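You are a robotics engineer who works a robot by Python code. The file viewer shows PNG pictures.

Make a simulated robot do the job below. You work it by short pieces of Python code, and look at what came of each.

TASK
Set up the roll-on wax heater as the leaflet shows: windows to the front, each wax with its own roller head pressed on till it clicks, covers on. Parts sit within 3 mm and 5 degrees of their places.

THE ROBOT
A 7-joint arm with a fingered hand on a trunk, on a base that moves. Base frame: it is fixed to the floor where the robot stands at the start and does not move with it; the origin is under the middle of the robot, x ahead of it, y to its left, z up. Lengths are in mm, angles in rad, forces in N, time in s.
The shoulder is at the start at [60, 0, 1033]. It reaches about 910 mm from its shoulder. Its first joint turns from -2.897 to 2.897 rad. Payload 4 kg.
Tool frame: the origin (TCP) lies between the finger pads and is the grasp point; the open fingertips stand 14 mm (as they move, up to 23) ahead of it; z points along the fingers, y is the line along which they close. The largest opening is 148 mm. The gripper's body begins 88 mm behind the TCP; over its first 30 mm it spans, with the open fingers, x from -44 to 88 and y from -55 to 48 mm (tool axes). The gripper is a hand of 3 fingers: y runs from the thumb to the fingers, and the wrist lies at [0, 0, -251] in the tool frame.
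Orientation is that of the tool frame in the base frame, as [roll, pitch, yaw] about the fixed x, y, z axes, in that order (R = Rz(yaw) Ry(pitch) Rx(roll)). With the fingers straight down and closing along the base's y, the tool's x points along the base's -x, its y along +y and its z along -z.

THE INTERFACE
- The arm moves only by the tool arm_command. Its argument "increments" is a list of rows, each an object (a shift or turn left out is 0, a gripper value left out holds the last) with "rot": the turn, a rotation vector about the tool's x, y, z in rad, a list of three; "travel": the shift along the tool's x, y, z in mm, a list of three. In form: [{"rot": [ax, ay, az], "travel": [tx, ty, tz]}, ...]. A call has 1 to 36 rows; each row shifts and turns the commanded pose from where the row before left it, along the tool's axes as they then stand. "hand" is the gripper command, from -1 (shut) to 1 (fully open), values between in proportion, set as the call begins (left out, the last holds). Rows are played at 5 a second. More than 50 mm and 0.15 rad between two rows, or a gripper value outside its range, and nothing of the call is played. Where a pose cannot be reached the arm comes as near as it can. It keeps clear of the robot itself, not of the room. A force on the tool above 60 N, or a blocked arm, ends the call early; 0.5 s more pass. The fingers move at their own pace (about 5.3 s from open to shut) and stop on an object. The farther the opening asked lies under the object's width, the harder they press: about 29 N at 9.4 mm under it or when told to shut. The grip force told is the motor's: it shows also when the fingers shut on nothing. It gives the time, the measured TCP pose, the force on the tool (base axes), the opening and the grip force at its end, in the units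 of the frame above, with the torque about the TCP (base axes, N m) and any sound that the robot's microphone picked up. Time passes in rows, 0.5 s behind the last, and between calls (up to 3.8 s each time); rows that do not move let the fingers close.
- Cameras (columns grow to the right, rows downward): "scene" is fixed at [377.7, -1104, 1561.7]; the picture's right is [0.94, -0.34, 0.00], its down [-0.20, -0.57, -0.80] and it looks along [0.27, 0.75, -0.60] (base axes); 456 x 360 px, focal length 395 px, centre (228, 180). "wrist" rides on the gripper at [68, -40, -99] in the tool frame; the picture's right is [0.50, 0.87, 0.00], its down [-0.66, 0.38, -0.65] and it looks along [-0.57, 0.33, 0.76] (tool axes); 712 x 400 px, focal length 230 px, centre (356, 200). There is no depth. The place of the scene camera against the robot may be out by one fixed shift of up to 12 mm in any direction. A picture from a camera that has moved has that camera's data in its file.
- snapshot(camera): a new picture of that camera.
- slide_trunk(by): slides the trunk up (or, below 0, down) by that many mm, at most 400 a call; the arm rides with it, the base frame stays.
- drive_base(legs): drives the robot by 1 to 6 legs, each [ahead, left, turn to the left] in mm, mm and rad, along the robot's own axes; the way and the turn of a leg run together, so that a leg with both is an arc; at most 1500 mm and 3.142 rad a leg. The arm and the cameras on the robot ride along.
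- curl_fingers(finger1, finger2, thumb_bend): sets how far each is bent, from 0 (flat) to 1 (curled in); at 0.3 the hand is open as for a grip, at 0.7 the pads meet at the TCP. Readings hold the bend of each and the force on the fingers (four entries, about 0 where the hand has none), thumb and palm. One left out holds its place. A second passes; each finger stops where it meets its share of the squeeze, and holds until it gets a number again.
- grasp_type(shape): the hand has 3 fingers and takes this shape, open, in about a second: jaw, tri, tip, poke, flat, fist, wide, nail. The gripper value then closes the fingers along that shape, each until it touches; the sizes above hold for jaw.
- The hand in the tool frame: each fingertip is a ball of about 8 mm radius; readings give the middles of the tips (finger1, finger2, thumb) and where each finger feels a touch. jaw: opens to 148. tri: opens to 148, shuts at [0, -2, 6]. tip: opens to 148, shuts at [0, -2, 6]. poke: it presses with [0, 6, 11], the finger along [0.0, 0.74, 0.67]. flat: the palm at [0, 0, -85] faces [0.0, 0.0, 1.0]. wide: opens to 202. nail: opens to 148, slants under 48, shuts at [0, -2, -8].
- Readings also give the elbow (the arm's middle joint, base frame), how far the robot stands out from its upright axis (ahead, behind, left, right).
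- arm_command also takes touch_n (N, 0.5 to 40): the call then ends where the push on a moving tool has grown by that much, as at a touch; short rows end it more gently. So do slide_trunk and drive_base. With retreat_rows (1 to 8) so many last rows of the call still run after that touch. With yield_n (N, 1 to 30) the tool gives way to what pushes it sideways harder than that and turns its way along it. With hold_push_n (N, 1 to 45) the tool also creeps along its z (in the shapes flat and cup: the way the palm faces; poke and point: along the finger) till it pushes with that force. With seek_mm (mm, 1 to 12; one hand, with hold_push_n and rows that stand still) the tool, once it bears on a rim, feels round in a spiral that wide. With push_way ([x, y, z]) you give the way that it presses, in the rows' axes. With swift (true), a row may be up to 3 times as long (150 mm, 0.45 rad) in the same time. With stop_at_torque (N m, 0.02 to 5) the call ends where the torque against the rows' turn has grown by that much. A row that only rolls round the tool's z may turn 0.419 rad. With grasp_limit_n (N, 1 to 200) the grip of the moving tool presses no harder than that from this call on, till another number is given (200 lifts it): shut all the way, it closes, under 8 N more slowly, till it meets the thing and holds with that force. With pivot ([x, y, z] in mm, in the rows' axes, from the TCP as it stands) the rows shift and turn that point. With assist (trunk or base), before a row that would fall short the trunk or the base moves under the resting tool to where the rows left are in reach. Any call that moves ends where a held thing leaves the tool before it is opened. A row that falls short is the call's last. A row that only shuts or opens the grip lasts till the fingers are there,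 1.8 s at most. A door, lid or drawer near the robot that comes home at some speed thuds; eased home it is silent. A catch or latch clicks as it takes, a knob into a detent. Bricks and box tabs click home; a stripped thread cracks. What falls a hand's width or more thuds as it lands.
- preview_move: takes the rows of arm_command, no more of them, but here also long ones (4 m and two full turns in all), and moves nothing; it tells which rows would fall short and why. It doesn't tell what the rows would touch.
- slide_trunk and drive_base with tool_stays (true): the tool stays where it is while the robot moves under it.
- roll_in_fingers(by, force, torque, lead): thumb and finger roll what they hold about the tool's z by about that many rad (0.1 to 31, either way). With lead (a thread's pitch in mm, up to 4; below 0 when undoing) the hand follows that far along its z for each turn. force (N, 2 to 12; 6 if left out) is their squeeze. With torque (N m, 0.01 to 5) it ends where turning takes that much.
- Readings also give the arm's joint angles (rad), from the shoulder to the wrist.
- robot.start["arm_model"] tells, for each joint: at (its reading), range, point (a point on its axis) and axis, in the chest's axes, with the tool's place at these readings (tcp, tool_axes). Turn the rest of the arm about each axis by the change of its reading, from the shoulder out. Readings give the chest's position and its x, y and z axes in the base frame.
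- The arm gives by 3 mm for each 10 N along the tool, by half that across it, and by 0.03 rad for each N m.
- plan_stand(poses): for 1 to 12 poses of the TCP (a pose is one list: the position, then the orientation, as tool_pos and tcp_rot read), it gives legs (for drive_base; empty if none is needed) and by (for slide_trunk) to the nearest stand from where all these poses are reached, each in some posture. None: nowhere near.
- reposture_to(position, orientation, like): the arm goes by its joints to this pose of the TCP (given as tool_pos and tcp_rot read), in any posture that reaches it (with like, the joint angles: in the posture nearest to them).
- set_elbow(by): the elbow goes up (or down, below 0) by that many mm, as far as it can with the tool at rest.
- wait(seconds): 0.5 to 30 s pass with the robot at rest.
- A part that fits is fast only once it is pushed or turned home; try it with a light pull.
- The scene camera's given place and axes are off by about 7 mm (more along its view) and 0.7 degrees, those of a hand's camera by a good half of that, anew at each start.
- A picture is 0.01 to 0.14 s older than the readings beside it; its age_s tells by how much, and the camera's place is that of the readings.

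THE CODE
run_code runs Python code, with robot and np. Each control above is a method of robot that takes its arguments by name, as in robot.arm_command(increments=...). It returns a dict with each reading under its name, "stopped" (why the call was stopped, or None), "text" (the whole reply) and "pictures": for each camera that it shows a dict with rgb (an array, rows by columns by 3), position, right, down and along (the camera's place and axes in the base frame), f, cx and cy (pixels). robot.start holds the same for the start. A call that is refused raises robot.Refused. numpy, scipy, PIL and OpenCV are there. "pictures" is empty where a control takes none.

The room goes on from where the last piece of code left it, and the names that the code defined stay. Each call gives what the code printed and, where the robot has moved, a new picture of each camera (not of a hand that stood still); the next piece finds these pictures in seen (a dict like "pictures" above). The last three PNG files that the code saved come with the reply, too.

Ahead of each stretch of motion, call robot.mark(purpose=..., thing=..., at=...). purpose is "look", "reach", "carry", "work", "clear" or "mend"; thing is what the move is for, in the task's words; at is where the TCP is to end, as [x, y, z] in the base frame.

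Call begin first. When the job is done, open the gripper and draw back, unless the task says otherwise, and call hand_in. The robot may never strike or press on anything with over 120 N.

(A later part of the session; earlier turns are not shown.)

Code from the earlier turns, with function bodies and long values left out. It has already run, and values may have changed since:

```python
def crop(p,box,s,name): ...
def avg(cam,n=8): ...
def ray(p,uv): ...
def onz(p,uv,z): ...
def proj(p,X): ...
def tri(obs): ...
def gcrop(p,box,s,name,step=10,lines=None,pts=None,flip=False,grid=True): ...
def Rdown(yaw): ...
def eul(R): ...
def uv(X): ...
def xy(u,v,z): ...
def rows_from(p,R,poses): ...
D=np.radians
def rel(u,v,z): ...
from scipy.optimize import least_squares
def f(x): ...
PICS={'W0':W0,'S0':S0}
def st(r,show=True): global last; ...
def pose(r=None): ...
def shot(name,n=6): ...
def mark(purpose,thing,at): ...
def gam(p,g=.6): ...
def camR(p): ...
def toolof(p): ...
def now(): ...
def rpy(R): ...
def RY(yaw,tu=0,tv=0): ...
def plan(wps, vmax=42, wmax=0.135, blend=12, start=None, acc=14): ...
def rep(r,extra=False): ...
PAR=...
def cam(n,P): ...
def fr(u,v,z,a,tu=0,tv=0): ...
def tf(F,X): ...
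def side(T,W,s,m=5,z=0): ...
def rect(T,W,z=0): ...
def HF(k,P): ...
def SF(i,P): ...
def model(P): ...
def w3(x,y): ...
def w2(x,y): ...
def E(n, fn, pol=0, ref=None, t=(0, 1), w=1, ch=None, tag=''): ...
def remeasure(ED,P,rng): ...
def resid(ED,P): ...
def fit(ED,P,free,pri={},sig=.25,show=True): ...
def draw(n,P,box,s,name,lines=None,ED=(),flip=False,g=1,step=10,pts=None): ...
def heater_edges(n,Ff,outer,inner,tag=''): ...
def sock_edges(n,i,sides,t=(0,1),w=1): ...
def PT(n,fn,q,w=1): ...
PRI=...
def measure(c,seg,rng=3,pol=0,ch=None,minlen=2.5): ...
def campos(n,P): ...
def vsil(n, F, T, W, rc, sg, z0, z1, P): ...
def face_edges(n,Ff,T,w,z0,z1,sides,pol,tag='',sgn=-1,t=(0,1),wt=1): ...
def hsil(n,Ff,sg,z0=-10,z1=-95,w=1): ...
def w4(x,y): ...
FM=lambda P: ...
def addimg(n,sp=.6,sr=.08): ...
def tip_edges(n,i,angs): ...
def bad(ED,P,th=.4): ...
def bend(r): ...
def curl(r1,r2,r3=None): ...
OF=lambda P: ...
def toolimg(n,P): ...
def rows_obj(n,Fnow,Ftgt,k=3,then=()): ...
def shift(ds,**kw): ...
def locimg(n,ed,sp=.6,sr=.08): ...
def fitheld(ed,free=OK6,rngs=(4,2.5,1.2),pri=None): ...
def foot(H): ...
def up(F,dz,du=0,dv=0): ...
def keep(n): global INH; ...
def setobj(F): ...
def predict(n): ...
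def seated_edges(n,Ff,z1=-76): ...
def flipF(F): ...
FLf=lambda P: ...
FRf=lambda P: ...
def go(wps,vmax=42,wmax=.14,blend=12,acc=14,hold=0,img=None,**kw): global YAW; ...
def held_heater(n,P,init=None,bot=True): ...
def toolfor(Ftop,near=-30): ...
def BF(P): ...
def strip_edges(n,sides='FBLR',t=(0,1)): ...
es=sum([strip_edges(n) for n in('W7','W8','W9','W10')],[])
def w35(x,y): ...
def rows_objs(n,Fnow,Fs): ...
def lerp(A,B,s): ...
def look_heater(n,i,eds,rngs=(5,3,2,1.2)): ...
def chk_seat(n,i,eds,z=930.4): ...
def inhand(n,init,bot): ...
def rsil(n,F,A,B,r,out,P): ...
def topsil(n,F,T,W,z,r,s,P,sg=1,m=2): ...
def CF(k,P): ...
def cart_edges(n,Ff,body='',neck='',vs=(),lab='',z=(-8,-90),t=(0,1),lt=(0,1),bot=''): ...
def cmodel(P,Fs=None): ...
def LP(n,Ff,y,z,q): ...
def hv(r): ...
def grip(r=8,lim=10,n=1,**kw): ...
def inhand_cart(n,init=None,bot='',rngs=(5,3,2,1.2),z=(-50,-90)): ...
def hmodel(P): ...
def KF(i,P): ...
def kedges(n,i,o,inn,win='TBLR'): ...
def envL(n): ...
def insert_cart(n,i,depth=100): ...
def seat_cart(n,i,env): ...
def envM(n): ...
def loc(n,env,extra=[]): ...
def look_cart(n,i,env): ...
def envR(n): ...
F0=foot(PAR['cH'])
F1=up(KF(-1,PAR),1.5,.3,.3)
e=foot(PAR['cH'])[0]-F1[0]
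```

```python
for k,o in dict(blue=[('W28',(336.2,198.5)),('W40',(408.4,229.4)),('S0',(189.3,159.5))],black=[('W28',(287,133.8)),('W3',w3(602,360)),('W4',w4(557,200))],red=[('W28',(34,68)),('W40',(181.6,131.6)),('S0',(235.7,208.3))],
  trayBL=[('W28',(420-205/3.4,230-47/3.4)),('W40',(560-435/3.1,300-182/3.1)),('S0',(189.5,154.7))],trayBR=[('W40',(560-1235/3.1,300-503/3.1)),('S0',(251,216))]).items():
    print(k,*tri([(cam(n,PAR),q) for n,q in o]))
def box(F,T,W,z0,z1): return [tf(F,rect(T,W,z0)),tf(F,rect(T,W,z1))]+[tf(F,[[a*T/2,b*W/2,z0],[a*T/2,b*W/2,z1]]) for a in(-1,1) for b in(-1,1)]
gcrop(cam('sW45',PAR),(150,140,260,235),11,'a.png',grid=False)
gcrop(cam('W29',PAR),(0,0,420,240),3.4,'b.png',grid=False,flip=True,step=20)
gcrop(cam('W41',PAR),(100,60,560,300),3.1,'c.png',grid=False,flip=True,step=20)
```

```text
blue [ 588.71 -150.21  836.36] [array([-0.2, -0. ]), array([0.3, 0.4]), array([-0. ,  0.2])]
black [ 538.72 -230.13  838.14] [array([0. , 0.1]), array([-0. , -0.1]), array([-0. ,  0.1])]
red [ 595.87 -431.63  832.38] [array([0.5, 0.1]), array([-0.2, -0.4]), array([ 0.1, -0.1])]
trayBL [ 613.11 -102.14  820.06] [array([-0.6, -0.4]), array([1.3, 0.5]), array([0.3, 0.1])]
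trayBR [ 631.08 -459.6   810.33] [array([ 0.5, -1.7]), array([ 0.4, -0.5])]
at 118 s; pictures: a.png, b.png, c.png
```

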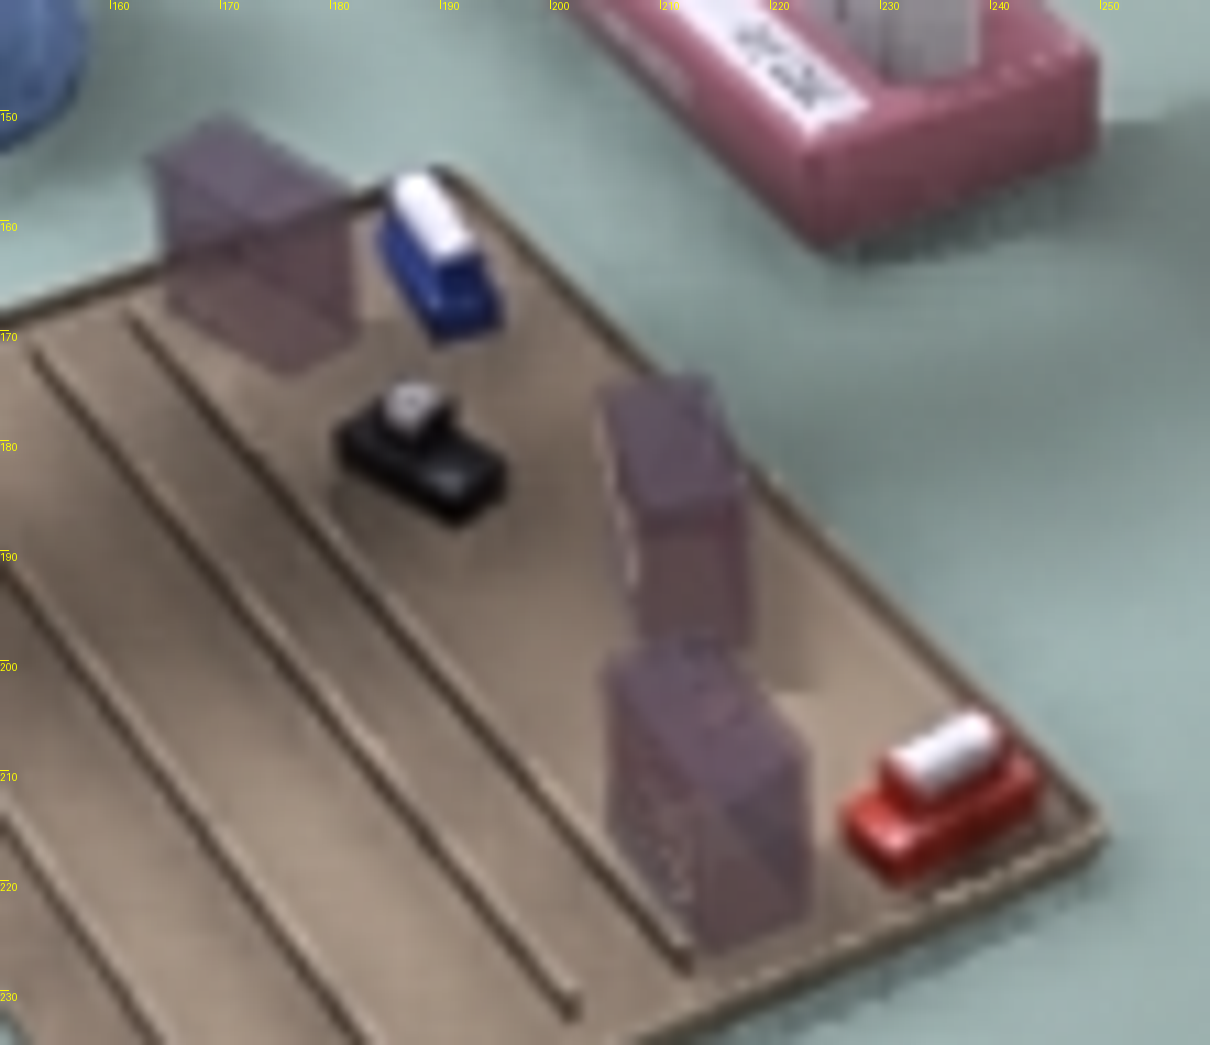

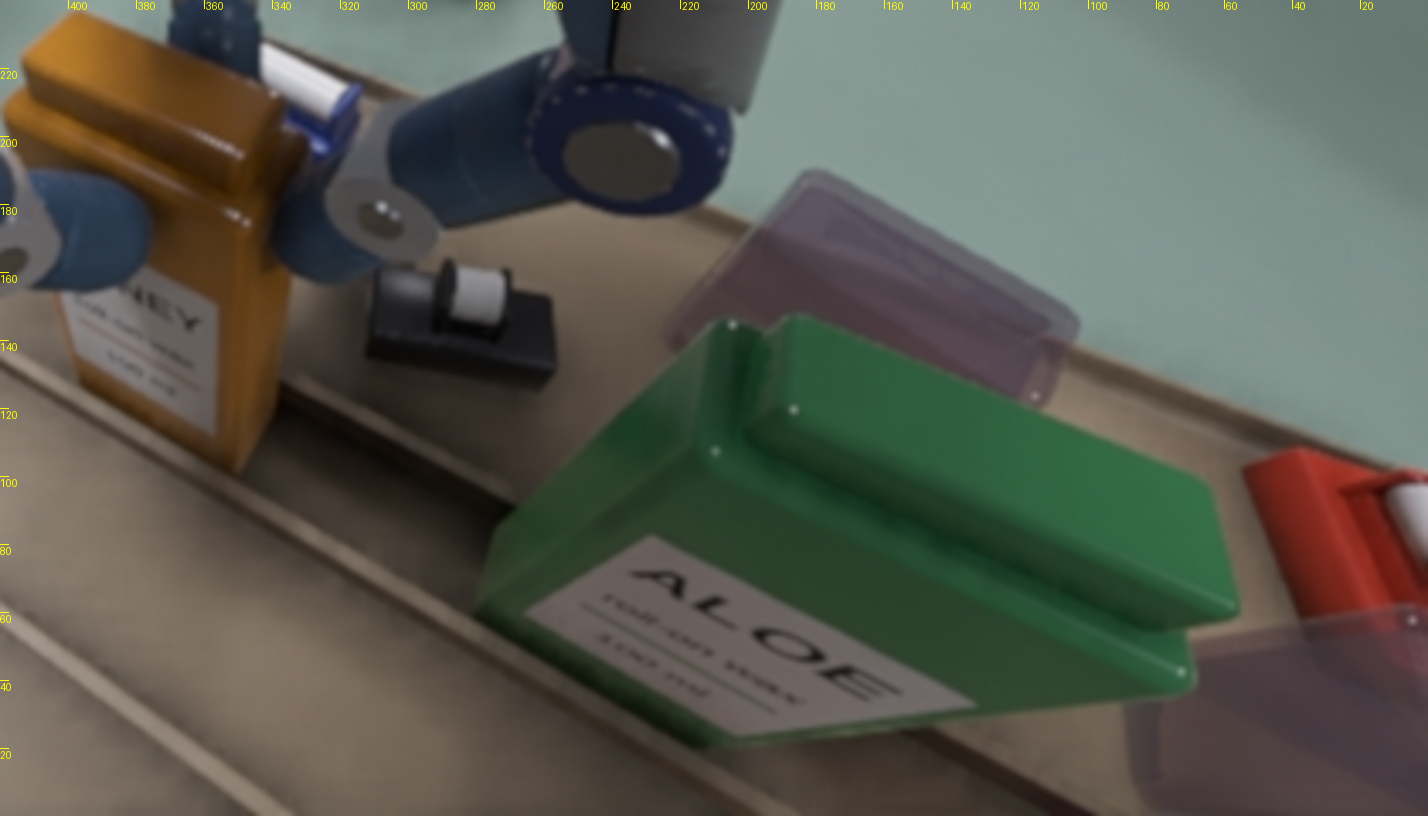

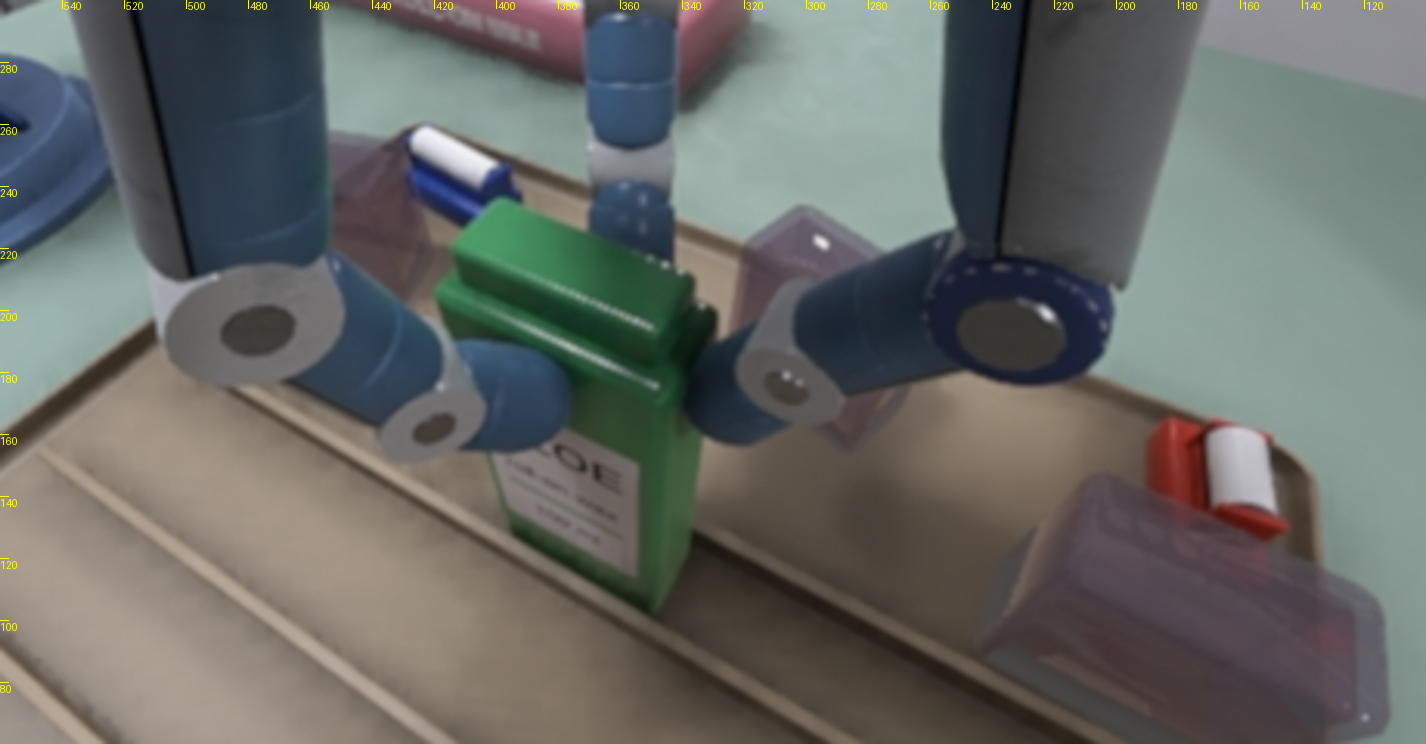

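```python
def s45(x,y): return (150+x/11,140+y/11)
def w29(x,y): return (420-x/3.4,240-y/3.4)
def w28(x,y): return (420-x/3.4,230-y/3.4)
def w40(x,y): return (560-x/3.1,300-y/3.1)
PAR.update(tz=807,qW=58,qT=32,qH=55,qr=3,q1u=535,q1v=-160,q1a=20,q2u=575,q2v=-305,q2a=-20,q3u=532,q3v=-412,q3a=0,
 dW=50,dT=24,dH=14,dr=2,rz=26,rr=6.5,d1u=588.7,d1v=-150.2,d1a=-8,d2u=538.7,d2v=-230.1,d2a=22,d3u=595.9,d3v=-431.6,d3a=-80,rl1=42,rl2=12,rl3=28)
def QF(i,P): return fr(P[f'q{i}u'],P[f'q{i}v'],P['tz'],P[f'q{i}a'])
def DF(i,P): return fr(P[f'd{i}u'],P[f'd{i}v'],P['tz'],P[f'd{i}a'])
CN={'FL':(-1,1),'FR':(-1,-1),'BL':(1,1),'BR':(1,-1)}
def QP(n,i,c,top,q): return PT(n,lambda P:tf(QF(i,P),[CN[c][0]*(P['qT']/2-.7),CN[c][1]*(P['qW']/2-.7),P['qH']-.7 if top else 0]),q)
def DP(n,i,c,top,q): return PT(n,lambda P:tf(DF(i,P),[CN[c][0]*(P['dT']/2-.4),CN[c][1]*(P['dW']/2-.4),P['dH']-.4 if top else .4]),q)
ini=[QP('S0',i,c,t,s45(*q)) for i,c,t,q in [(1,'FL',1,(145,157)),(1,'BL',1,(228,113)),(1,'BR',1,(352,185)),(1,'FL',0,(168,305)),(1,'FR',0,(290,380)),(1,'BR',0,(362,335)),(2,'FL',1,(598,385)),(2,'BL',1,(705,370)),(2,'BR',1,(748,495)),(2,'FR',1,(640,513)),(3,'FL',1,(603,660)),(3,'BR',1,(808,745)),(3,'FL',0,(610,830)),(3,'FR',0,(705,957)),(3,'BR',0,(812,915))]]
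ini+=[QP('W29',2,'BL',1,w29(812,167)),QP('W29',2,'BR',1,w29(1083,318)),QP('W28',2,'BL',1,w28(748,207)),QP('W28',2,'BR',1,w28(973,345)),QP('W40',3,'BL',1,w40(1040,533)),QP('W40',3,'BR',1,w40(1275,650)),QP('W40',1,'BL',1,w40(298,193)),QP('W40',2,'BL',1,w40(785,276))]
ini+=[DP('W29',2,c,t,w29(*q)) for c,t,q in [('BR',1,(555,295)),('FR',1,(559,366)),('FL',0,(365,357)),('FR',0,(543,390))]]+[DP('W28',2,c,t,w28(*q)) for c,t,q in [('BL',1,(363,290)),('BR',1,(524,318)),('FL',0,(355,370)),('FR',0,(517,398))]]
ini+=[DP('S0',i,c,t,s45(*q)) for i,c,t,q in [(2,'FL',1,(333,428)),(2,'FR',0,(457,528)),(2,'BR',1,(507,455)),(1,'FR',0,(440,345)),(1,'BR',0,(502,330)),(1,'FL',1,(377,222)),(3,'FL',1,(842,803)),(3,'FR',0,(897,888)),(3,'BR',0,(1042,808))]]
ini+=[DP('W40',1,'FR',0,w40(501,296)),DP('W28',1,'FR',0,w28(317,202)),DP('W28',3,'BL',0,w28(1135,470)),DP('W28',3,'BL',1,w28(1183,456))]
PAR['d3a']=100;CN0=dict(CN)
for e in ini: pass
# red head: its long axis runs along u; with a=100 its 'L' end is the near one and 'F' faces right
ini=ini[:-7]+[DP('S0',3,'BL',1,s45(842,803)),DP('S0',3,'FL',0,s45(897,888)),DP('S0',3,'FR',0,s45(1042,808)),DP('W40',1,'FR',0,w40(501,296)),DP('W28',1,'FR',0,w28(317,202)),DP('W28',3,'BR',0,w28(1135,470)),DP('W28',3,'BR',1,w28(1183,456))]
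ini+=[PT(n,lambda P,i=i:tf(DF(i,P),[0,0,P['rz']]),q) for n,i,q in [('W28',1,(336.2,198.5)),('W40',1,(408.4,229.4)),('W28',2,(287,133.8)),('W3',2,w3(602,360)),('W28',3,(34,68)),('W40',3,(181.6,131.6))]]
QK=[f'q{i}{c}' for i in(1,2,3) for c in 'uva'];DK=[f'd{i}{c}' for i in(1,2,3) for c in 'uva']
fit(ini,PAR,['tz','qW','qT','qH','dW','dT','dH','rz']+QK+DK,sig=1.5,show=False);fit(ini,PAR,['tz','qW','qT','qH','dW','dT','dH','rz']+QK+DK,sig=.5)
def dmodel(F,i,P): return box(F,P['dT'],P['dW'],0,P['dH'])+[tf(F,[[P['rr']*np.cos(a),s*P[f'rl{i}']/2,P['rz']+P['rr']*np.sin(a)] for a in np.linspace(0,6.29,17)]) for s in(-1,1)]
def tmodel(P): return sum([box(QF(i,P),P['qT'],P['qW'],0,P['qH'])+dmodel(DF(i,P),i,P) for i in(1,2,3)],[])
draw('sW45',PAR,(150,140,260,235),9,'a.png',tmodel(PAR))
draw('W28',PAR,(0,0,420,230),3.4,'b.png',tmodel(PAR),flip=True,step=20)
c=cam('S0',PAR)
for q in [(440,165),(1105,822),(700,1020),(130,318),(690,965)]: print(onz(c,s45(*q),817))
```

```text
n 100 med 0.22 rms 0.49 tz=806.04±0.51 qW=57.57±0.34 qT=30.96±0.71 qH=55.33±0.66 dW=49.52±0.39 dT=22.03±0.44 dH=15.36±0.53 rz=26.64±0.56 q1u=538.77±0.65 q1v=-133.98±0.85 q1a=16.14±1.16 q2u=582.40±0.49 q2v=-312.56±0.32 q2a=-15.81±0.70 q3u=535.54±0.42 q3v=-414.85±0.32 q3a=-1.33±0.63 d1u=591.15±0.54 d1v=-148.39±0.47 d1a=-6.19±1.37 d2u=544.08±0.36 d2v=-229.70±0.18 d2a=19.82±0.53 d3u=595.50±0.41 d3v=-431.64±0.39 d3a=96.67±1.32
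[615.12 -99.12 817.  ]
[ 626.2  -461.75  817.  ]
[ 502.22 -471.43  817.  ]
[ 499.19 -126.24  817.  ]
[ 509.38 -453.38  817.  ]
at 118 s; pictures: a.png, b.png
```

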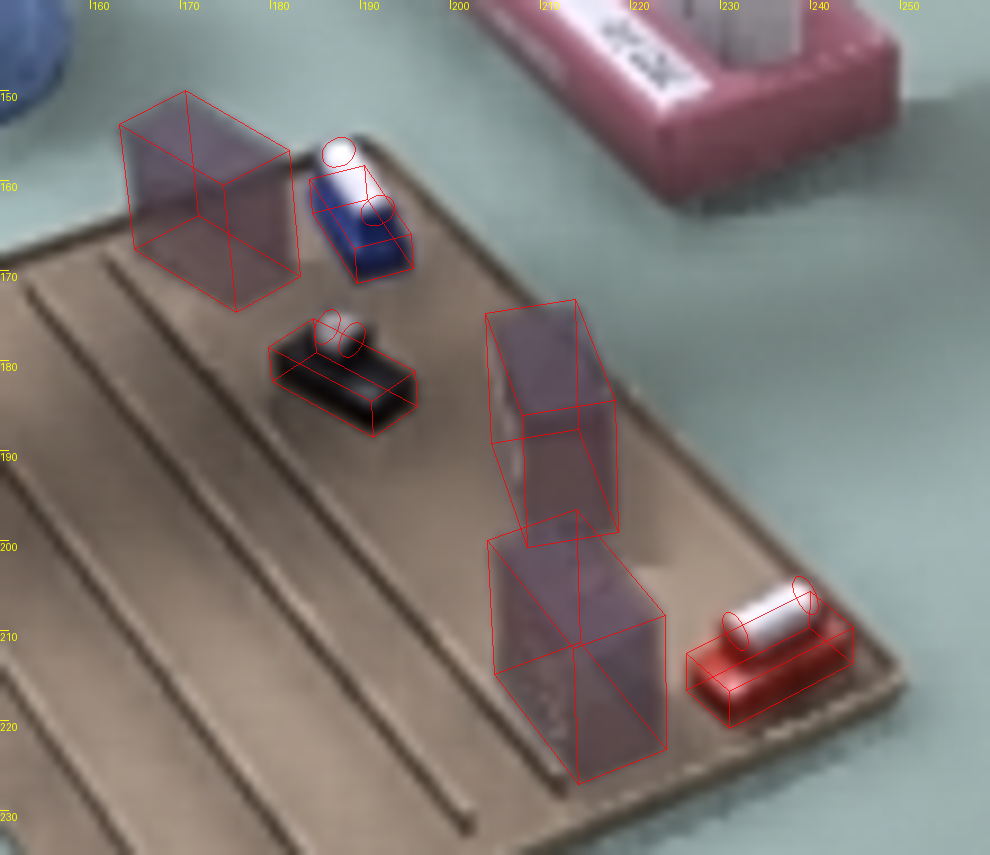

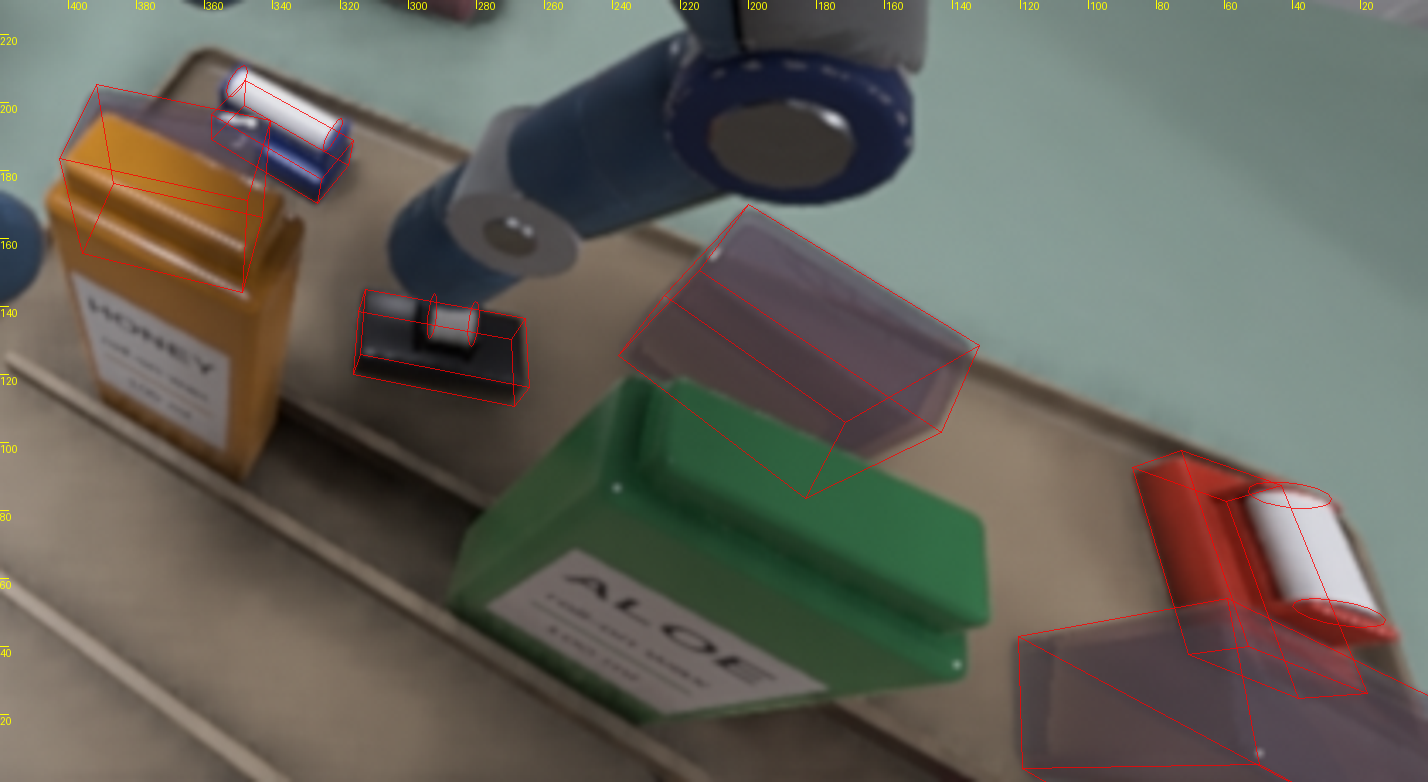

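```python
def finger_pts(i,r):
    az=D([30,150,-90][i]);e=np.array([np.cos(az),np.sin(az),0]);zz=np.array([0,0,1.])
    if i<2: d=np.interp(r,[8,20,30,43,82],[26.5,37.1,45.7,55.5,79]),np.interp(r,[8,20,30,43,82],[-10.5,-11.6,-12.8,-15,-18])
    else: d=np.interp(r,[8,20,30,43,82],[21,31,39.1,50,78]),np.interp(r,[8,20,30,43,82],[-15,-16,-16.8,-17.5,-18])
    k=np.interp(r,[8,20,30,43,82],[42,50.5,57,62,64]),np.interp(r,[8,20,30,43,82],[-42,-43.3,-46,-48,-49])
    N=[(r,6,8),(d[0],d[1],10.5),(k[0],k[1],13),(40,-92,14)];o=[]
    for a,b in zip(N[:-1],N[1:]):
        for s in np.linspace(0,1,9):
            x=np.array(a)*(1-s)+np.array(b)*s;o.append([*(e*x[0]+zz*x[1]),x[2]])
    return np.array(o)
def sdbox(X,F,T,W,z0,z1):
    L=(X-F[0])@F[1];q=np.abs(L-[0,0,(z0+z1)/2])-[T/2,W/2,(z1-z0)/2]
    return np.linalg.norm(np.maximum(q,0),axis=1)+np.minimum(q.max(1),0)
RIM=dict(back=619.5,left=-101,right=-465,h=11,rail=508.5)
def obstacles(P,skip=()):
    o={f'q{i}':(QF(i,P),P['qT'],P['qW'],0,P['qH']) for i in(1,2,3)}
    o.update({f'd{i}':(DF(i,P),P['dT'],P['dW'],0,P['dH']) for i in(1,2,3)})
    o.update({f'r{i}':(DF(i,P),14,P[f'rl{i}']+6,0,33.5) for i in(1,2,3)})
    o['back']=(fr(RIM['back']+2,-280,P['tz'],1.55),4,400,0,RIM['h']);o['rail']=(fr(RIM['rail'],-280,P['tz'],1.55),5,330,0,RIM['h'])
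    o['left']=(fr(600,RIM['left']+2,P['tz'],1.55),500,4,0,RIM['h']);o['right']=(fr(600,RIM['right']-2,P['tz'],1.55),500,4,0,RIM['h'])
    return {k:v for k,v in o.items() if k not in skip}
def clear(T,rs,skip=(),th=8):
    T=list(T)+[0,0];R=RY(*T[3:6]);out={}
    for i in range(3):
        S=finger_pts(i,rs[i]);X=S[:,:3]@R.T+T[:3]
        for k,b in obstacles(PAR,skip).items():
            d=(sdbox(X,*b)-S[:,3]).min()
            if d<th: out[f'f{i}-{k}']=round(float(d),1)
    return out
def on(F,x,y,z,da=0,tu=0,tv=0):
    a=np.degrees(np.arctan2(F[1][1,0],F[1][0,0]));return [*map(float,tf(F,[x,y,z])),float(a+da),tu,tv]
print('blue ends',on(DF(1,PAR),0,30,16),clear(on(DF(1,PAR),0,30,16),(9,9,67)))
print('blue ends flipped',clear(on(DF(1,PAR),0,-30,16,180),(9,9,66)))
for da in(-20,-10,0,10,20,160,170,180,190,200):
    s=-1 if da<90 else 1
    print('black natural',da,clear(on(DF(2,PAR),0,s*12,16,da),(27,27,27),('d1','r1')))
print('black across',clear(on(DF(2,PAR),16,0,16,-90),(9,9,39),('d1','r1')))
for y in(0,-5,-8):
    print('red thumb left',y,clear(on(DF(3,PAR),-16,y,16,90),(9,9,39)))
    print('red thumb right',y,clear(on(DF(3,PAR),16,y,16,-90),(9,9,38)))
```

```text
blue ends [594.3871278111187, -118.56631962716834, 822.0372316794674, -6.189911453015064, 0, 0] {'f0-q1': 3.9, 'f0-d1': 1.7, 'f0-r1': 2.5, 'f0-left': 0.3, 'f1-d1': 1.7, 'f1-r1': 2.5, 'f1-back': -1.0, 'f1-left': 3.5, 'f2-d1': 3.7, 'f2-r1': 2.6}
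blue ends flipped {'f0-d1': 1.7, 'f0-r1': 2.5, 'f0-back': 5.9, 'f1-d1': 1.7, 'f1-r1': 2.5, 'f2-d1': 2.8, 'f2-r1': 2.0, 'f2-left': 3.3}
black natural -20 {'f0-d2': -1.7, 'f0-r2': 2.4, 'f0-rail': 2.5, 'f1-d2': 7.6, 'f2-d2': 4.6}
black natural -10 {'f0-d2': 1.7, 'f0-r2': 5.7, 'f0-rail': 0.6, 'f1-d2': 6.4, 'f2-q2': 1.4, 'f2-d2': 5.8}
black natural 0 {'f0-d2': 4.4, 'f0-rail': -0.6, 'f1-d2': 4.4, 'f2-q2': -6.0, 'f2-d2': 6.2}
black natural 10 {'f0-d2': 6.4, 'f0-rail': -1.1, 'f1-d2': 1.7, 'f1-r2': 5.7, 'f2-q2': -11.5, 'f2-d2': 5.8}
black natural 20 {'f0-d2': 7.6, 'f0-rail': -0.9, 'f1-d2': -1.7, 'f1-r2': 2.4, 'f2-q2': -10.2, 'f2-d2': 4.6}
black natural 160 {'f0-d2': -1.7, 'f0-r2': 2.4, 'f1-d2': 7.6, 'f1-rail': -3.7, 'f2-q1': -9.6, 'f2-d2': 4.6}
black natural 170 {'f0-d2': 1.7, 'f0-r2': 5.7, 'f1-d2': 6.4, 'f1-rail': -1.4, 'f2-q1': -10.2, 'f2-d2': 5.8}
black natural 180 {'f0-d2': 4.4, 'f1-d2': 4.4, 'f1-rail': 1.6, 'f2-q1': -2.3, 'f2-d2': 6.2}
black natural 190 {'f0-d2': 6.4, 'f1-d2': 1.7, 'f1-r2': 5.7, 'f1-rail': 5.5, 'f2-q1': 6.7, 'f2-d2': 5.8}
black natural 200 {'f0-d2': 7.6, 'f1-d2': -1.7, 'f1-r2': 2.4, 'f2-d2': 4.6, 'f2-rail': 4.7}
black across {'f0-d2': 1.5, 'f0-r2': 5.5, 'f1-d2': 1.5, 'f1-r2': 5.5, 'f2-d2': 4.0, 'f2-rail': 3.2}
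red thumb left 0 {'f0-d3': 1.5, 'f0-r3': 5.5, 'f0-back': 2.8, 'f0-right': 3.0, 'f1-d3': 1.5, 'f1-r3': 5.5, 'f1-right': 0.9, 'f2-d3': 4.0}
red thumb right 0 {'f0-q3': -8.9, 'f0-d3': 1.5, 'f0-r3': 5.5, 'f1-d3': 1.5, 'f1-r3': 5.5, 'f1-back': 5.9, 'f2-d3': 3.0, 'f2-r3': 7.0, 'f2-right': 2.1}
red thumb left -5 {'f0-d3': 1.5, 'f0-r3': 5.5, 'f0-back': -0.3, 'f0-right': 3.4, 'f1-d3': 1.5, 'f1-r3': 5.5, 'f1-right': 1.2, 'f2-d3': 4.0, 'f2-r3': 8.0}
red thumb right -5 {'f0-q3': -4.5, 'f0-d3': 1.5, 'f0-r3': 5.5, 'f1-d3': 1.5, 'f1-r3': 5.5, 'f1-back': 2.6, 'f2-d3': 3.0, 'f2-r3': 7.0, 'f2-right': 2.5}
red thumb left -8 {'f0-d3': 1.5, 'f0-r3': 5.5, 'f0-back': -2.2, 'f0-right': 3.6, 'f1-d3': 1.5, 'f1-r3': 5.5, 'f1-right': 1.4, 'f2-d3': 4.0, 'f2-r3': 8.0}
red thumb right -8 {'f0-q3': -1.7, 'f0-d3': 1.5, 'f0-r3': 5.5, 'f1-d3': 1.5, 'f1-r3': 5.5, 'f1-back': 0.6, 'f2-d3': 3.0, 'f2-r3': 7.0, 'f2-right': 2.8}
at 118 s; pictures: none, as the robot has not moved
```

```python
T=on(DF(1,PAR),0,-30,72,-180);print(T)
mark('reach','blue roller head',xy(T[0],T[1],822))
r=go([(752.6,-155.4,995,-8),(T[0]+10,T[1],990,-140),(T[0],T[1],915,T[3]),T],blend=10,wmax=.147)
r=curl(9,9,66)
n='W46';shot(n);addimg(n)
draw(n,PAR,(120,0,520,260),3.5,'a.png',tmodel(PAR),flip=True,step=20)
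```

```text
[587.917669477531, -178.2165175218105, 878.0372316794674, -186.18991145301507, 0, 0]
t 123.2 uvz [ 588.68 -177.99  876.68] rpy [  0.05  -0.08 173.87] F [-0.33 -0.65  0.7 ] T [ 0.03  0.05 -0.01] op 43.1 g 0.1 stop None
    {"joints allow a turn about the tool's z of": [2.443, -5.236]}
    bend [0.58, 0.58, 0.58] ff [0.1, 0.0, 0.0, 0.1, 0.0, 0.1] tips [[26.0, 15.6, 5.8], [-26.0, 15.8, 5.5], [0.6, -29.9, 6.0]] r [30.32 30.42 29.91] q [-0.229, 0.869, -0.674, 1.829, 0.792, 0.735, 0.791] elbow [ 418.91  -12.32 1348.6 ] trunk [-590.0, 0.0]
t 124.4 uvz [ 588.72 -178.16  876.89] rpy [  0.04  -0.14 173.93] F [ 0.41  0.53 -0.5 ] T [ 0.02 -0.   -0.01] op 60.6 g 0.1 stop None
    {'mean force': [0.17, 0.1, 0.1]}
    bend [0.63, 0.63, 0.45] ff [0.1, 0.1, 0.1, 0.0, 0.0, 0.0] tips [[16.0, 9.9, 8.5], [-16.7, 10.0, 7.0], [0.7, -63.4, 7.6]] r [18.82 19.47 63.4 ] q [-0.227, 0.867, -0.674, 1.831, 0.792, 0.733, 0.789] elbow [ 418.3   -10.77 1352.  ] trunk [-590.0, 0.0]
at 124 s; pictures: scene, wrist, a.png
```

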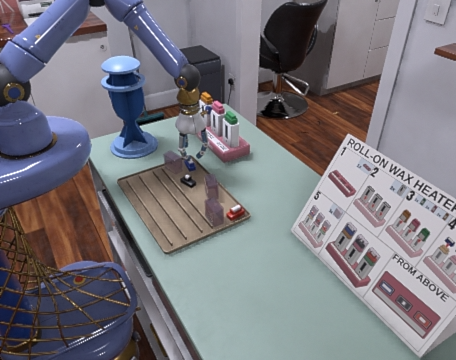

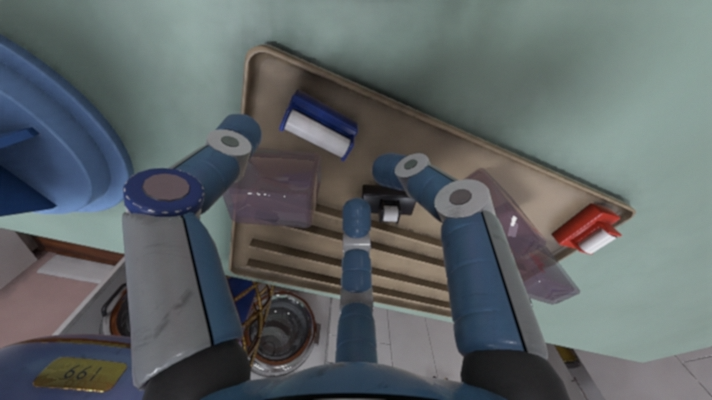

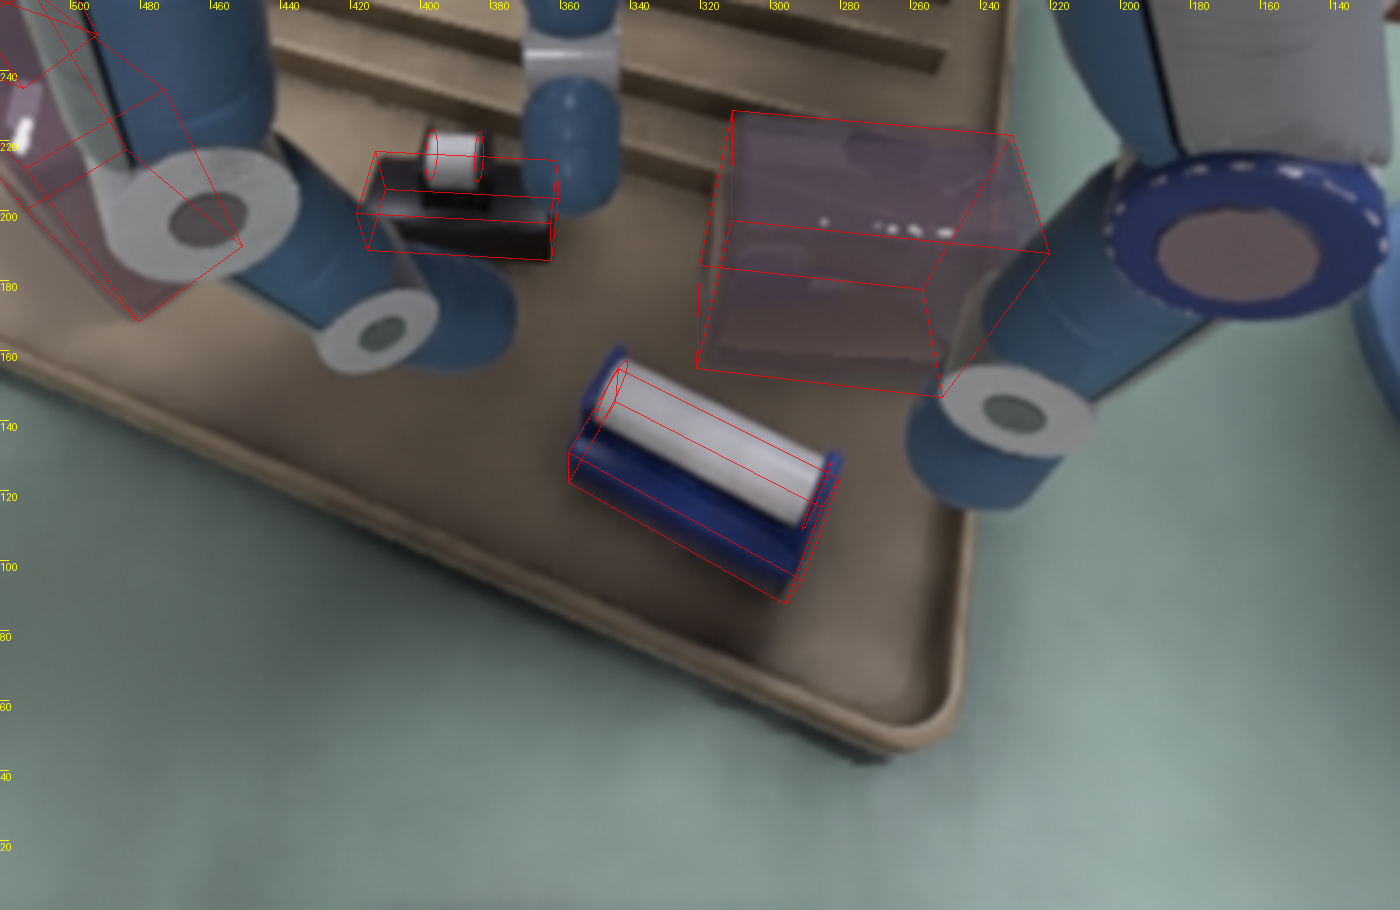

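```python
def finger_spheres(n):
    p,R=toolimg(n,PAR);T=np.array(PICS[n]['st']['fingertips']);o=[]
    for i in range(3):
        S=finger_pts(i,np.hypot(*T[i,:2]));S[:9,:3]+=(T[i]-S[0,:3])*np.linspace(1,0,9)[:,None];o.append(np.c_[S[:,:3]@R.T+p,S[:,3]])
    return np.concatenate(o)
def hidden(n,X,boxes=(),behind=(),m=1.0):
    o=cam(n,PAR)['position'];d=X-o;L=np.linalg.norm(d);d/=L
    if PICS[n]['f']<300:
        S=PICS[n].setdefault('fs',None)
        if S is None: S=PICS[n]['fs']=finger_spheres(n)
        t=(S[:,:3]-o)@d;dist=np.linalg.norm(S[:,:3]-o-t[:,None]*d,axis=1)
        if np.any((dist<S[:,3]+m)&(t<L+(25 if behind else 0))): return True
    Y=o+np.arange(max(20,L-200),L-3,1.)[:,None]*d
    if any(sdbox(Y,*b).min()<m for b in boxes): return True
    Y=o+np.arange(L,L+60,1.)[:,None]*d
    return any(sdbox(Y,*b).min()<m for b in behind)
def split(n,fn,tag,boxes,behind,pol=0,ref=None,w=1,px=9):
    S=fn(PAR);q=proj(cam(n,PAR),S);k=max(1,int(np.linalg.norm(q[1]-q[0])/px));o=[]
    for j in range(k):
        if not any(hidden(n,S[0]+(S[1]-S[0])*s/k,boxes,behind) for s in(j,j+.5,j+1)): o.append(E(n,fn,pol,ref,t=(j/k,(j+1)/k),tag=tag,w=w))
    return o
def box_edges(n,Ff,dims,tag,boxes=(),behind=(),which='tbv',w=1):
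    # dims(P)->T,W,z0,z1,r ; silhouette edges of a rounded box
    F=Ff(PAR);T,W,z0,z1,r=dims(PAR);c=(campos(n,PAR)-F[0])@F[1]
    vis={'F':c[0]<-T/2,'B':c[0]>T/2,'L':c[1]>W/2,'R':c[1]<-W/2};o=[]
    for s in 'FBLR':
        def fn(P,s=s):
            T,W,z0,z1,r=dims(P);return topsil(n,Ff(P),T,W,z0 if vis[s] else z1,r,s,P,-1 if vis[s] else 1,m=1)
        if ('b' if vis[s] else 't') in which: o+=split(n,fn,tag+('b' if vis[s] else 't')+s,boxes,behind,w=w)
    for k,(a,b) in CN0.items():
        if vis[k[0]]!=vis[k[1]] and 'v' in which:
            def fn(P,a=a,b=b,k=k):
                T,W,z0,z1,r=dims(P);x,y=a*(T/2-r),b*(W/2-r);return rsil(n,Ff(P),[x,y,z0+r+.5],[x,y,z1-r-.5],r,[a,b,0],P)
            o+=split(n,fn,tag+'v'+k,boxes,behind,w=w)
    return o
def head_edges(n,Ff,i,boxes=(),which='tbv'):
    F=Ff(PAR);upper=(F,14,PAR[f'rl{i}']+6,PAR['dH'],33.5);boxes=list(boxes)
    o=box_edges(n,Ff,lambda P:(P['dT'],P['dW'],0,P['dH'],P['dr']),'d',boxes+[upper],[upper],which)
    cen=lambda P:tf(Ff(P),[0,0,P['rz']])
    for s in(-1,1):
        o+=split(n,lambda P,s=s:rsil(n,Ff(P),[0,-P[f'rl{i}']/2+2,P['rz']],[0,P[f'rl{i}']/2-2,P['rz']],P['rr'],[s,0,0],P),f'roll{s}',boxes,(),1,cen,w=.7)
    c=(campos(n,PAR)-F[0])@F[1];a0=np.arctan2(c[2]-PAR['rz'],c[0])
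    for s in(-1,1):
        if s*c[1]>PAR[f'rl{i}']/2+25: continue
        for da in(-.45,0,.45):
            o+=split(n,lambda P,s=s,a=a0+da:tf(Ff(P),[[P['rr']*np.cos(a+e),s*P[f'rl{i}']/2,P['rz']+P['rr']*np.sin(a+e)] for e in(-.25,.25)]),f'end{s}',boxes,(),1,lambda P:tf(Ff(P),[0,0,P['rz']+P['rr']]),w=.7)
    return o
def cbox(k): return (CF(k,PAR),25,50,-112,10)
def qbox(i): return (QF(i,PAR),PAR['qT'],PAR['qW'],0,PAR['qH'])
FD={i:(lambda P,i=i:DF(i,P)) for i in(1,2,3)};FQ={i:(lambda P,i=i:QF(i,P)) for i in(1,2,3)}
ed=head_edges('W46',FD[1],1)+head_edges('W46',FD[2],2)+head_edges('W46',FD[3],3)+head_edges('W40',FD[1],1,[qbox(1)])+head_edges('W28',FD[1],1,[qbox(1)])+head_edges('W28',FD[2],2)+head_edges('W29',FD[2],2)+head_edges('W3',FD[2],2,[cbox('A')])+head_edges('W28',FD[3],3,[qbox(3)])+head_edges('W40',FD[3],3,[qbox(3)])
PRI.update(dr=(2,.6),rr=(6.5,.5),tz=(806,1));HG=['dW','dT','dH','dr','rz','rr','rl1','rl2','rl3']
for rng in(2.5,1.8,1.2):
    remeasure(ed,PAR,rng);fit(ed,PAR,HG+DK+['tz']+addimg('W46')+addimg('W29'),PRI,sig=max(.3,rng/5),show=rng<1.5)
bad(ed,PAR,.7)
draw('W46',PAR,(230,30,430,240),5.5,'a.png',dmodel(DF(1,PAR),1,PAR),ed,flip=True,g=.7)
c=cam('W46',PAR)
def w46(x,y): return (520-x/3.5,260-y/3.5)
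for z in(814,817):
    print(z,[onz(c,w46(*q),z) for q in [(400,545),(700,675),(965,600),(958,680)]],onz(c,(600,193),z))
```

```text
n 123 med 0.09 rms 0.23 dW=49.29±0.27 dT=23.14±0.40 dH=15.44±0.47 dr=1.24±0.51 rz=26.50±0.27 rr=6.42±0.07 rl1=41.36±0.24 rl2=11.07±0.38 rl3=24.95±0.41 d1u=590.60±0.24 d1v=-148.77±0.21 d1a=-6.93±0.32 d2u=544.98±0.22 d2v=-229.08±0.13 d2a=19.28±0.42 d3u=594.82±0.28 d3v=-431.88±0.24 d3a=97.04±0.56 tz=805.03±0.36 W46_x=0.37±0.38 W46_y=0.44±0.26 W46_z=0.19±0.32 W46_a=0.01±0.05 W46_b=-0.02±0.07 W46_c=-0.02±0.06 W29_x=0.54±0.39 W29_y=0.61±0.31 W29_z=0.56±0.50 W29_a=0.04±0.07 W29_b=-0.06±0.07 W29_c=0.02±0.08
[('W46', 'dbB', -0.72), ('W40', 'roll-1', 0.72), ('W28', 'roll-1', 0.78)]
814 [array([ 627.61, -197.7 ,  814.  ]), array([ 625.53, -136.59,  814.  ]), array([593.41, -94.37, 814.  ]), array([607.8 , -94.07, 814.  ])] [ 631.02 -400.24  814.  ]
817 [array([ 628.26, -196.75,  817.  ]), array([ 626.22, -136.76,  817.  ]), array([594.69, -95.31, 817.  ]), array([608.82, -95.02, 817.  ])] [ 631.61 -395.57  817.  ]
at 124 s; pictures: a.png
```

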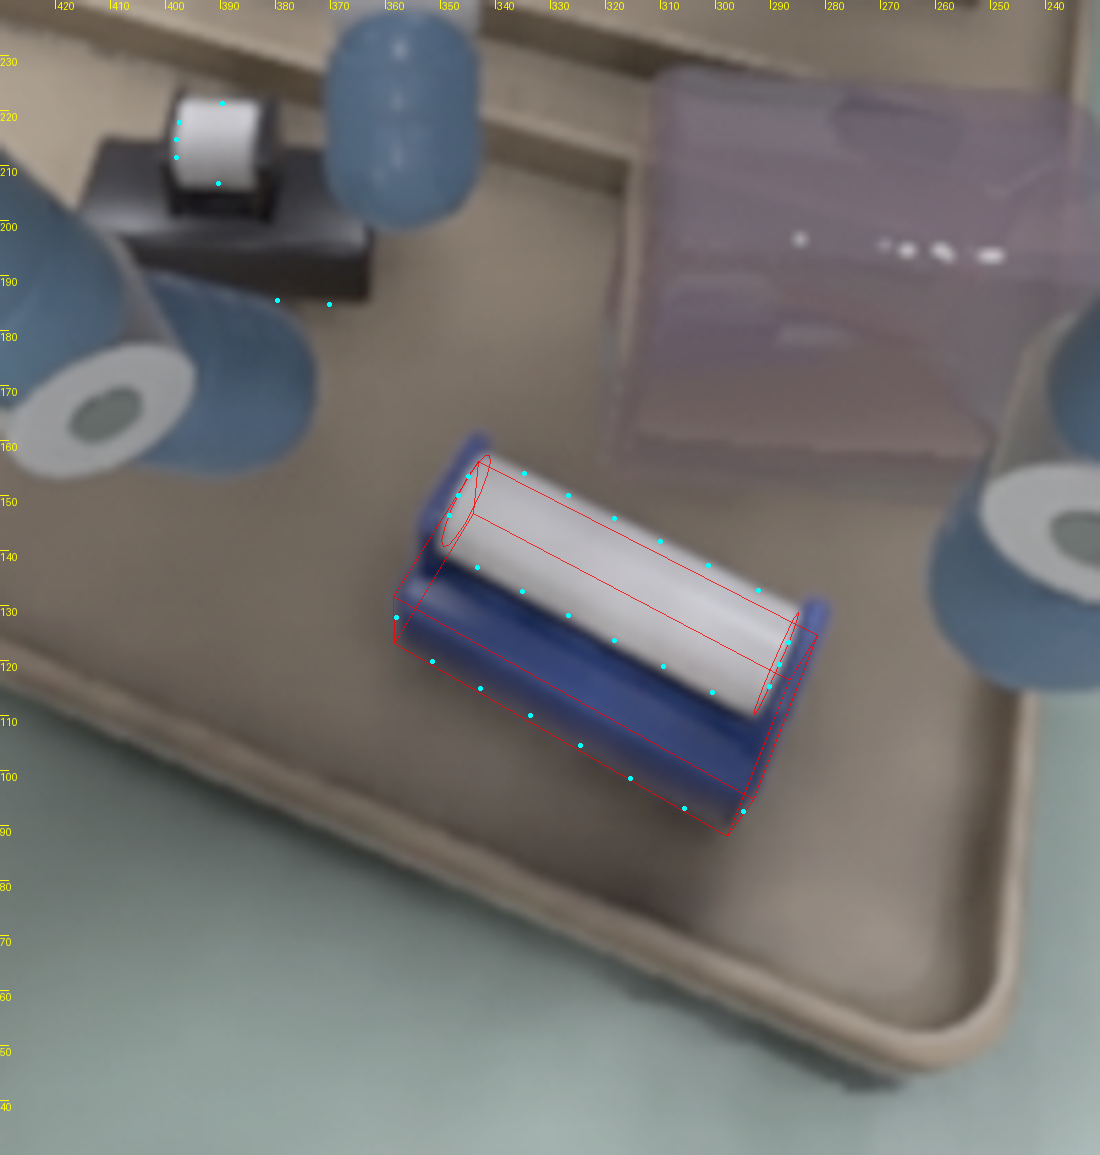

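```python
RIM.update(back=628,left=-97.5)
c=cam('W46',PAR);print([onz(c,q,815) for q in [(628,212),(620,221)]])
c=cam('W41',PAR);print([onz(c,w40(*q),815) for q in [(1310,520),(1315,560),(1150,405)]])
def sd2(X,T,W,r): q=np.abs(X)-[T/2-r,W/2-r];return np.linalg.norm(np.maximum(q,0),axis=-1)+np.minimum(q.max(-1),0)-r
def symgrip(da,T,W,r0=2,pad=6.4):
    dirs=np.array([(RY(da)@[np.cos(a),np.sin(a),0])[:2] for a in D([30,150,-90])])
    k=np.argmax(abs(dirs[:,1]));s=least_squares(lambda x:sd2(x[:2]+x[2]*dirs,T,W,r0)-pad,[0,np.sign(dirs[k,1])*11,(T/2+pad)/.866]).x
    P=s[:2]+s[2]*dirs;g=np.stack([sd2(P+[.01,0],T,W,r0)-sd2(P,T,W,r0),sd2(P+[0,.01],T,W,r0)-sd2(P,T,W,r0)],1)/.01
    return s,np.degrees(np.arccos(np.clip((g*dirs).sum(1),-1,1))).round(),P.round()
for i,skip in[(1,()),(2,('d1','r1')),(3,('d1','r1','d2','r2'))]:
    for da in range(-240,-120,5):
        s,an,P=symgrip(da,PAR['dT'],PAR['dW']);cl=clear(on(DF(i,PAR),s[0],s[1],16,da),[s[2]+5]*3,skip+(f'd{i}',f'r{i}'),10)
        if an.max()<52 and min(list(cl.values())+[10])>-3: print(i,da,s,an,P.tolist(),cl)
```

```text
[array([ 626.97, -447.56,  815.  ]), array([ 616.19, -453.96,  815.  ])]
[array([ 606.29, -458.68,  815.  ]), array([ 592.77, -459.69,  815.  ]), array([ 626.21, -413.43,  815.  ])]
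2 -175 [-0.91 10.3  20.83] [25. 35.  5.] [[18.0, 1.0], [-18.0, -2.0], [-3.0, 31.0]] {'f1-rail': 4.3, 'f2-q1': 1.5}
2 -170 [-1.83 10.3  21.07] [20. 40. 10.] [[18.0, 3.0], [-18.0, -3.0], [-5.0, 31.0]] {'f1-rail': 5.4, 'f2-q1': 6.9, 'f2-rail': 9.2}
2 -165 [-2.78 10.3  21.48] [15. 45. 15.] [[18.0, 5.0], [-18.0, -5.0], [-8.0, 31.0]] {'f1-rail': 6.7, 'f2-rail': 6.1}
2 -160 [-3.78 10.11 22.08] [10. 50.  8.] [[18.0, 6.0], [-18.0, -7.0], [-11.0, 31.0]] {'f1-rail': 8.2, 'f2-rail': 3.0}
2 -140 [ -3.78 -10.11  22.08] [10.  8. 50.] [[18.0, -6.0], [-11.0, -31.0], [-18.0, 7.0]] {'f2-rail': 2.3}
2 -135 [ -2.78 -10.3   21.48] [15. 15. 45.] [[18.0, -5.0], [-8.0, -31.0], [-18.0, 5.0]] {'f1-q2': 8.6, 'f2-rail': 2.5}
2 -130 [ -1.83 -10.3   21.07] [20. 10. 40.] [[18.0, -3.0], [-5.0, -31.0], [-18.0, 3.0]] {'f1-q2': 3.7, 'f2-rail': 2.7}
2 -125 [ -0.91 -10.3   20.83] [25.  5. 35.] [[18.0, -1.0], [-3.0, -31.0], [-18.0, 2.0]] {'f1-q2': -1.0, 'f2-rail': 2.9}
3 -160 [-3.78 10.11 22.08] [10. 50.  8.] [[18.0, 6.0], [-18.0, -7.0], [-11.0, 31.0]] {'f1-back': 9.6, 'f1-right': 2.5, 'f2-q3': -0.7, 'f2-right': 7.9}
at 124 s; pictures: none, as the robot has not moved
```

```python
RIM.update(back=623.5,right=-460)
T=on(DF(1,PAR),0,-28.5,18,-180);print(T,clear(T,(19,19,64)),clear(T,(9,9,66)))
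r=go([T[:2]+[858,T[3]]],vmax=14,acc=8,img='W46')
n='W47';shot(n)
e47=loc(n,lambda n:head_edges(n,FD[1],1)+head_edges(n,FD[2],2))
draw(n,PAR,(200,30,430,260),4.5,'a.png',dmodel(DF(1,PAR),1,PAR),e47,flip=True,g=.7)
```

```text
[587.1599129152288, -177.0663180505453, 823.0309288766264, -186.92717147843499, 0, 0] {'f0-d1': 6.2, 'f0-back': 6.2, 'f1-d1': 6.2, 'f2-d1': 2.7, 'f2-r1': 2.6, 'f2-left': 7.9} {'f0-d1': 0.4, 'f0-r1': 1.4, 'f1-d1': 0.4, 'f1-r1': 1.4, 'f2-d1': 4.6, 'f2-r1': 4.0, 'f2-left': 5.9}
t 125.5 uvz [ 587.47 -176.82  855.53] rpy [  0.05  -0.03 173.05] F [-0.41 -0.02  0.  ] T [ 0.01 -0.   -0.03] op 60.6 g 0.0 stop None
    {"joints allow a turn about the tool's z of": [2.443, -5.236]}
    bend [0.69, 0.68, 0.39] ff [0.1, 0.0, 0.0, 0.0, 0.1, 0.0] tips [[8.9, 4.2, 5.1], [-8.8, 4.5, 6.2], [-0.9, -70.0, 6.7]] r [ 9.84  9.88 70.01] q [-0.209, 0.902, -0.642, 1.831, 0.824, 0.696, 0.782] elbow [ 425.12  -18.46 1342.5 ] trunk [-590.0, 0.0]
n 34 med 0.1 rms 0.16 W47_x=0.04±0.27 W47_y=0.35±0.28 W47_z=1.59±0.27 W47_a=-0.09±0.10 W47_b=0.01±0.10 W47_c=0.01±0.08
[]
at 125 s; pictures: scene, wrist, a.png
```

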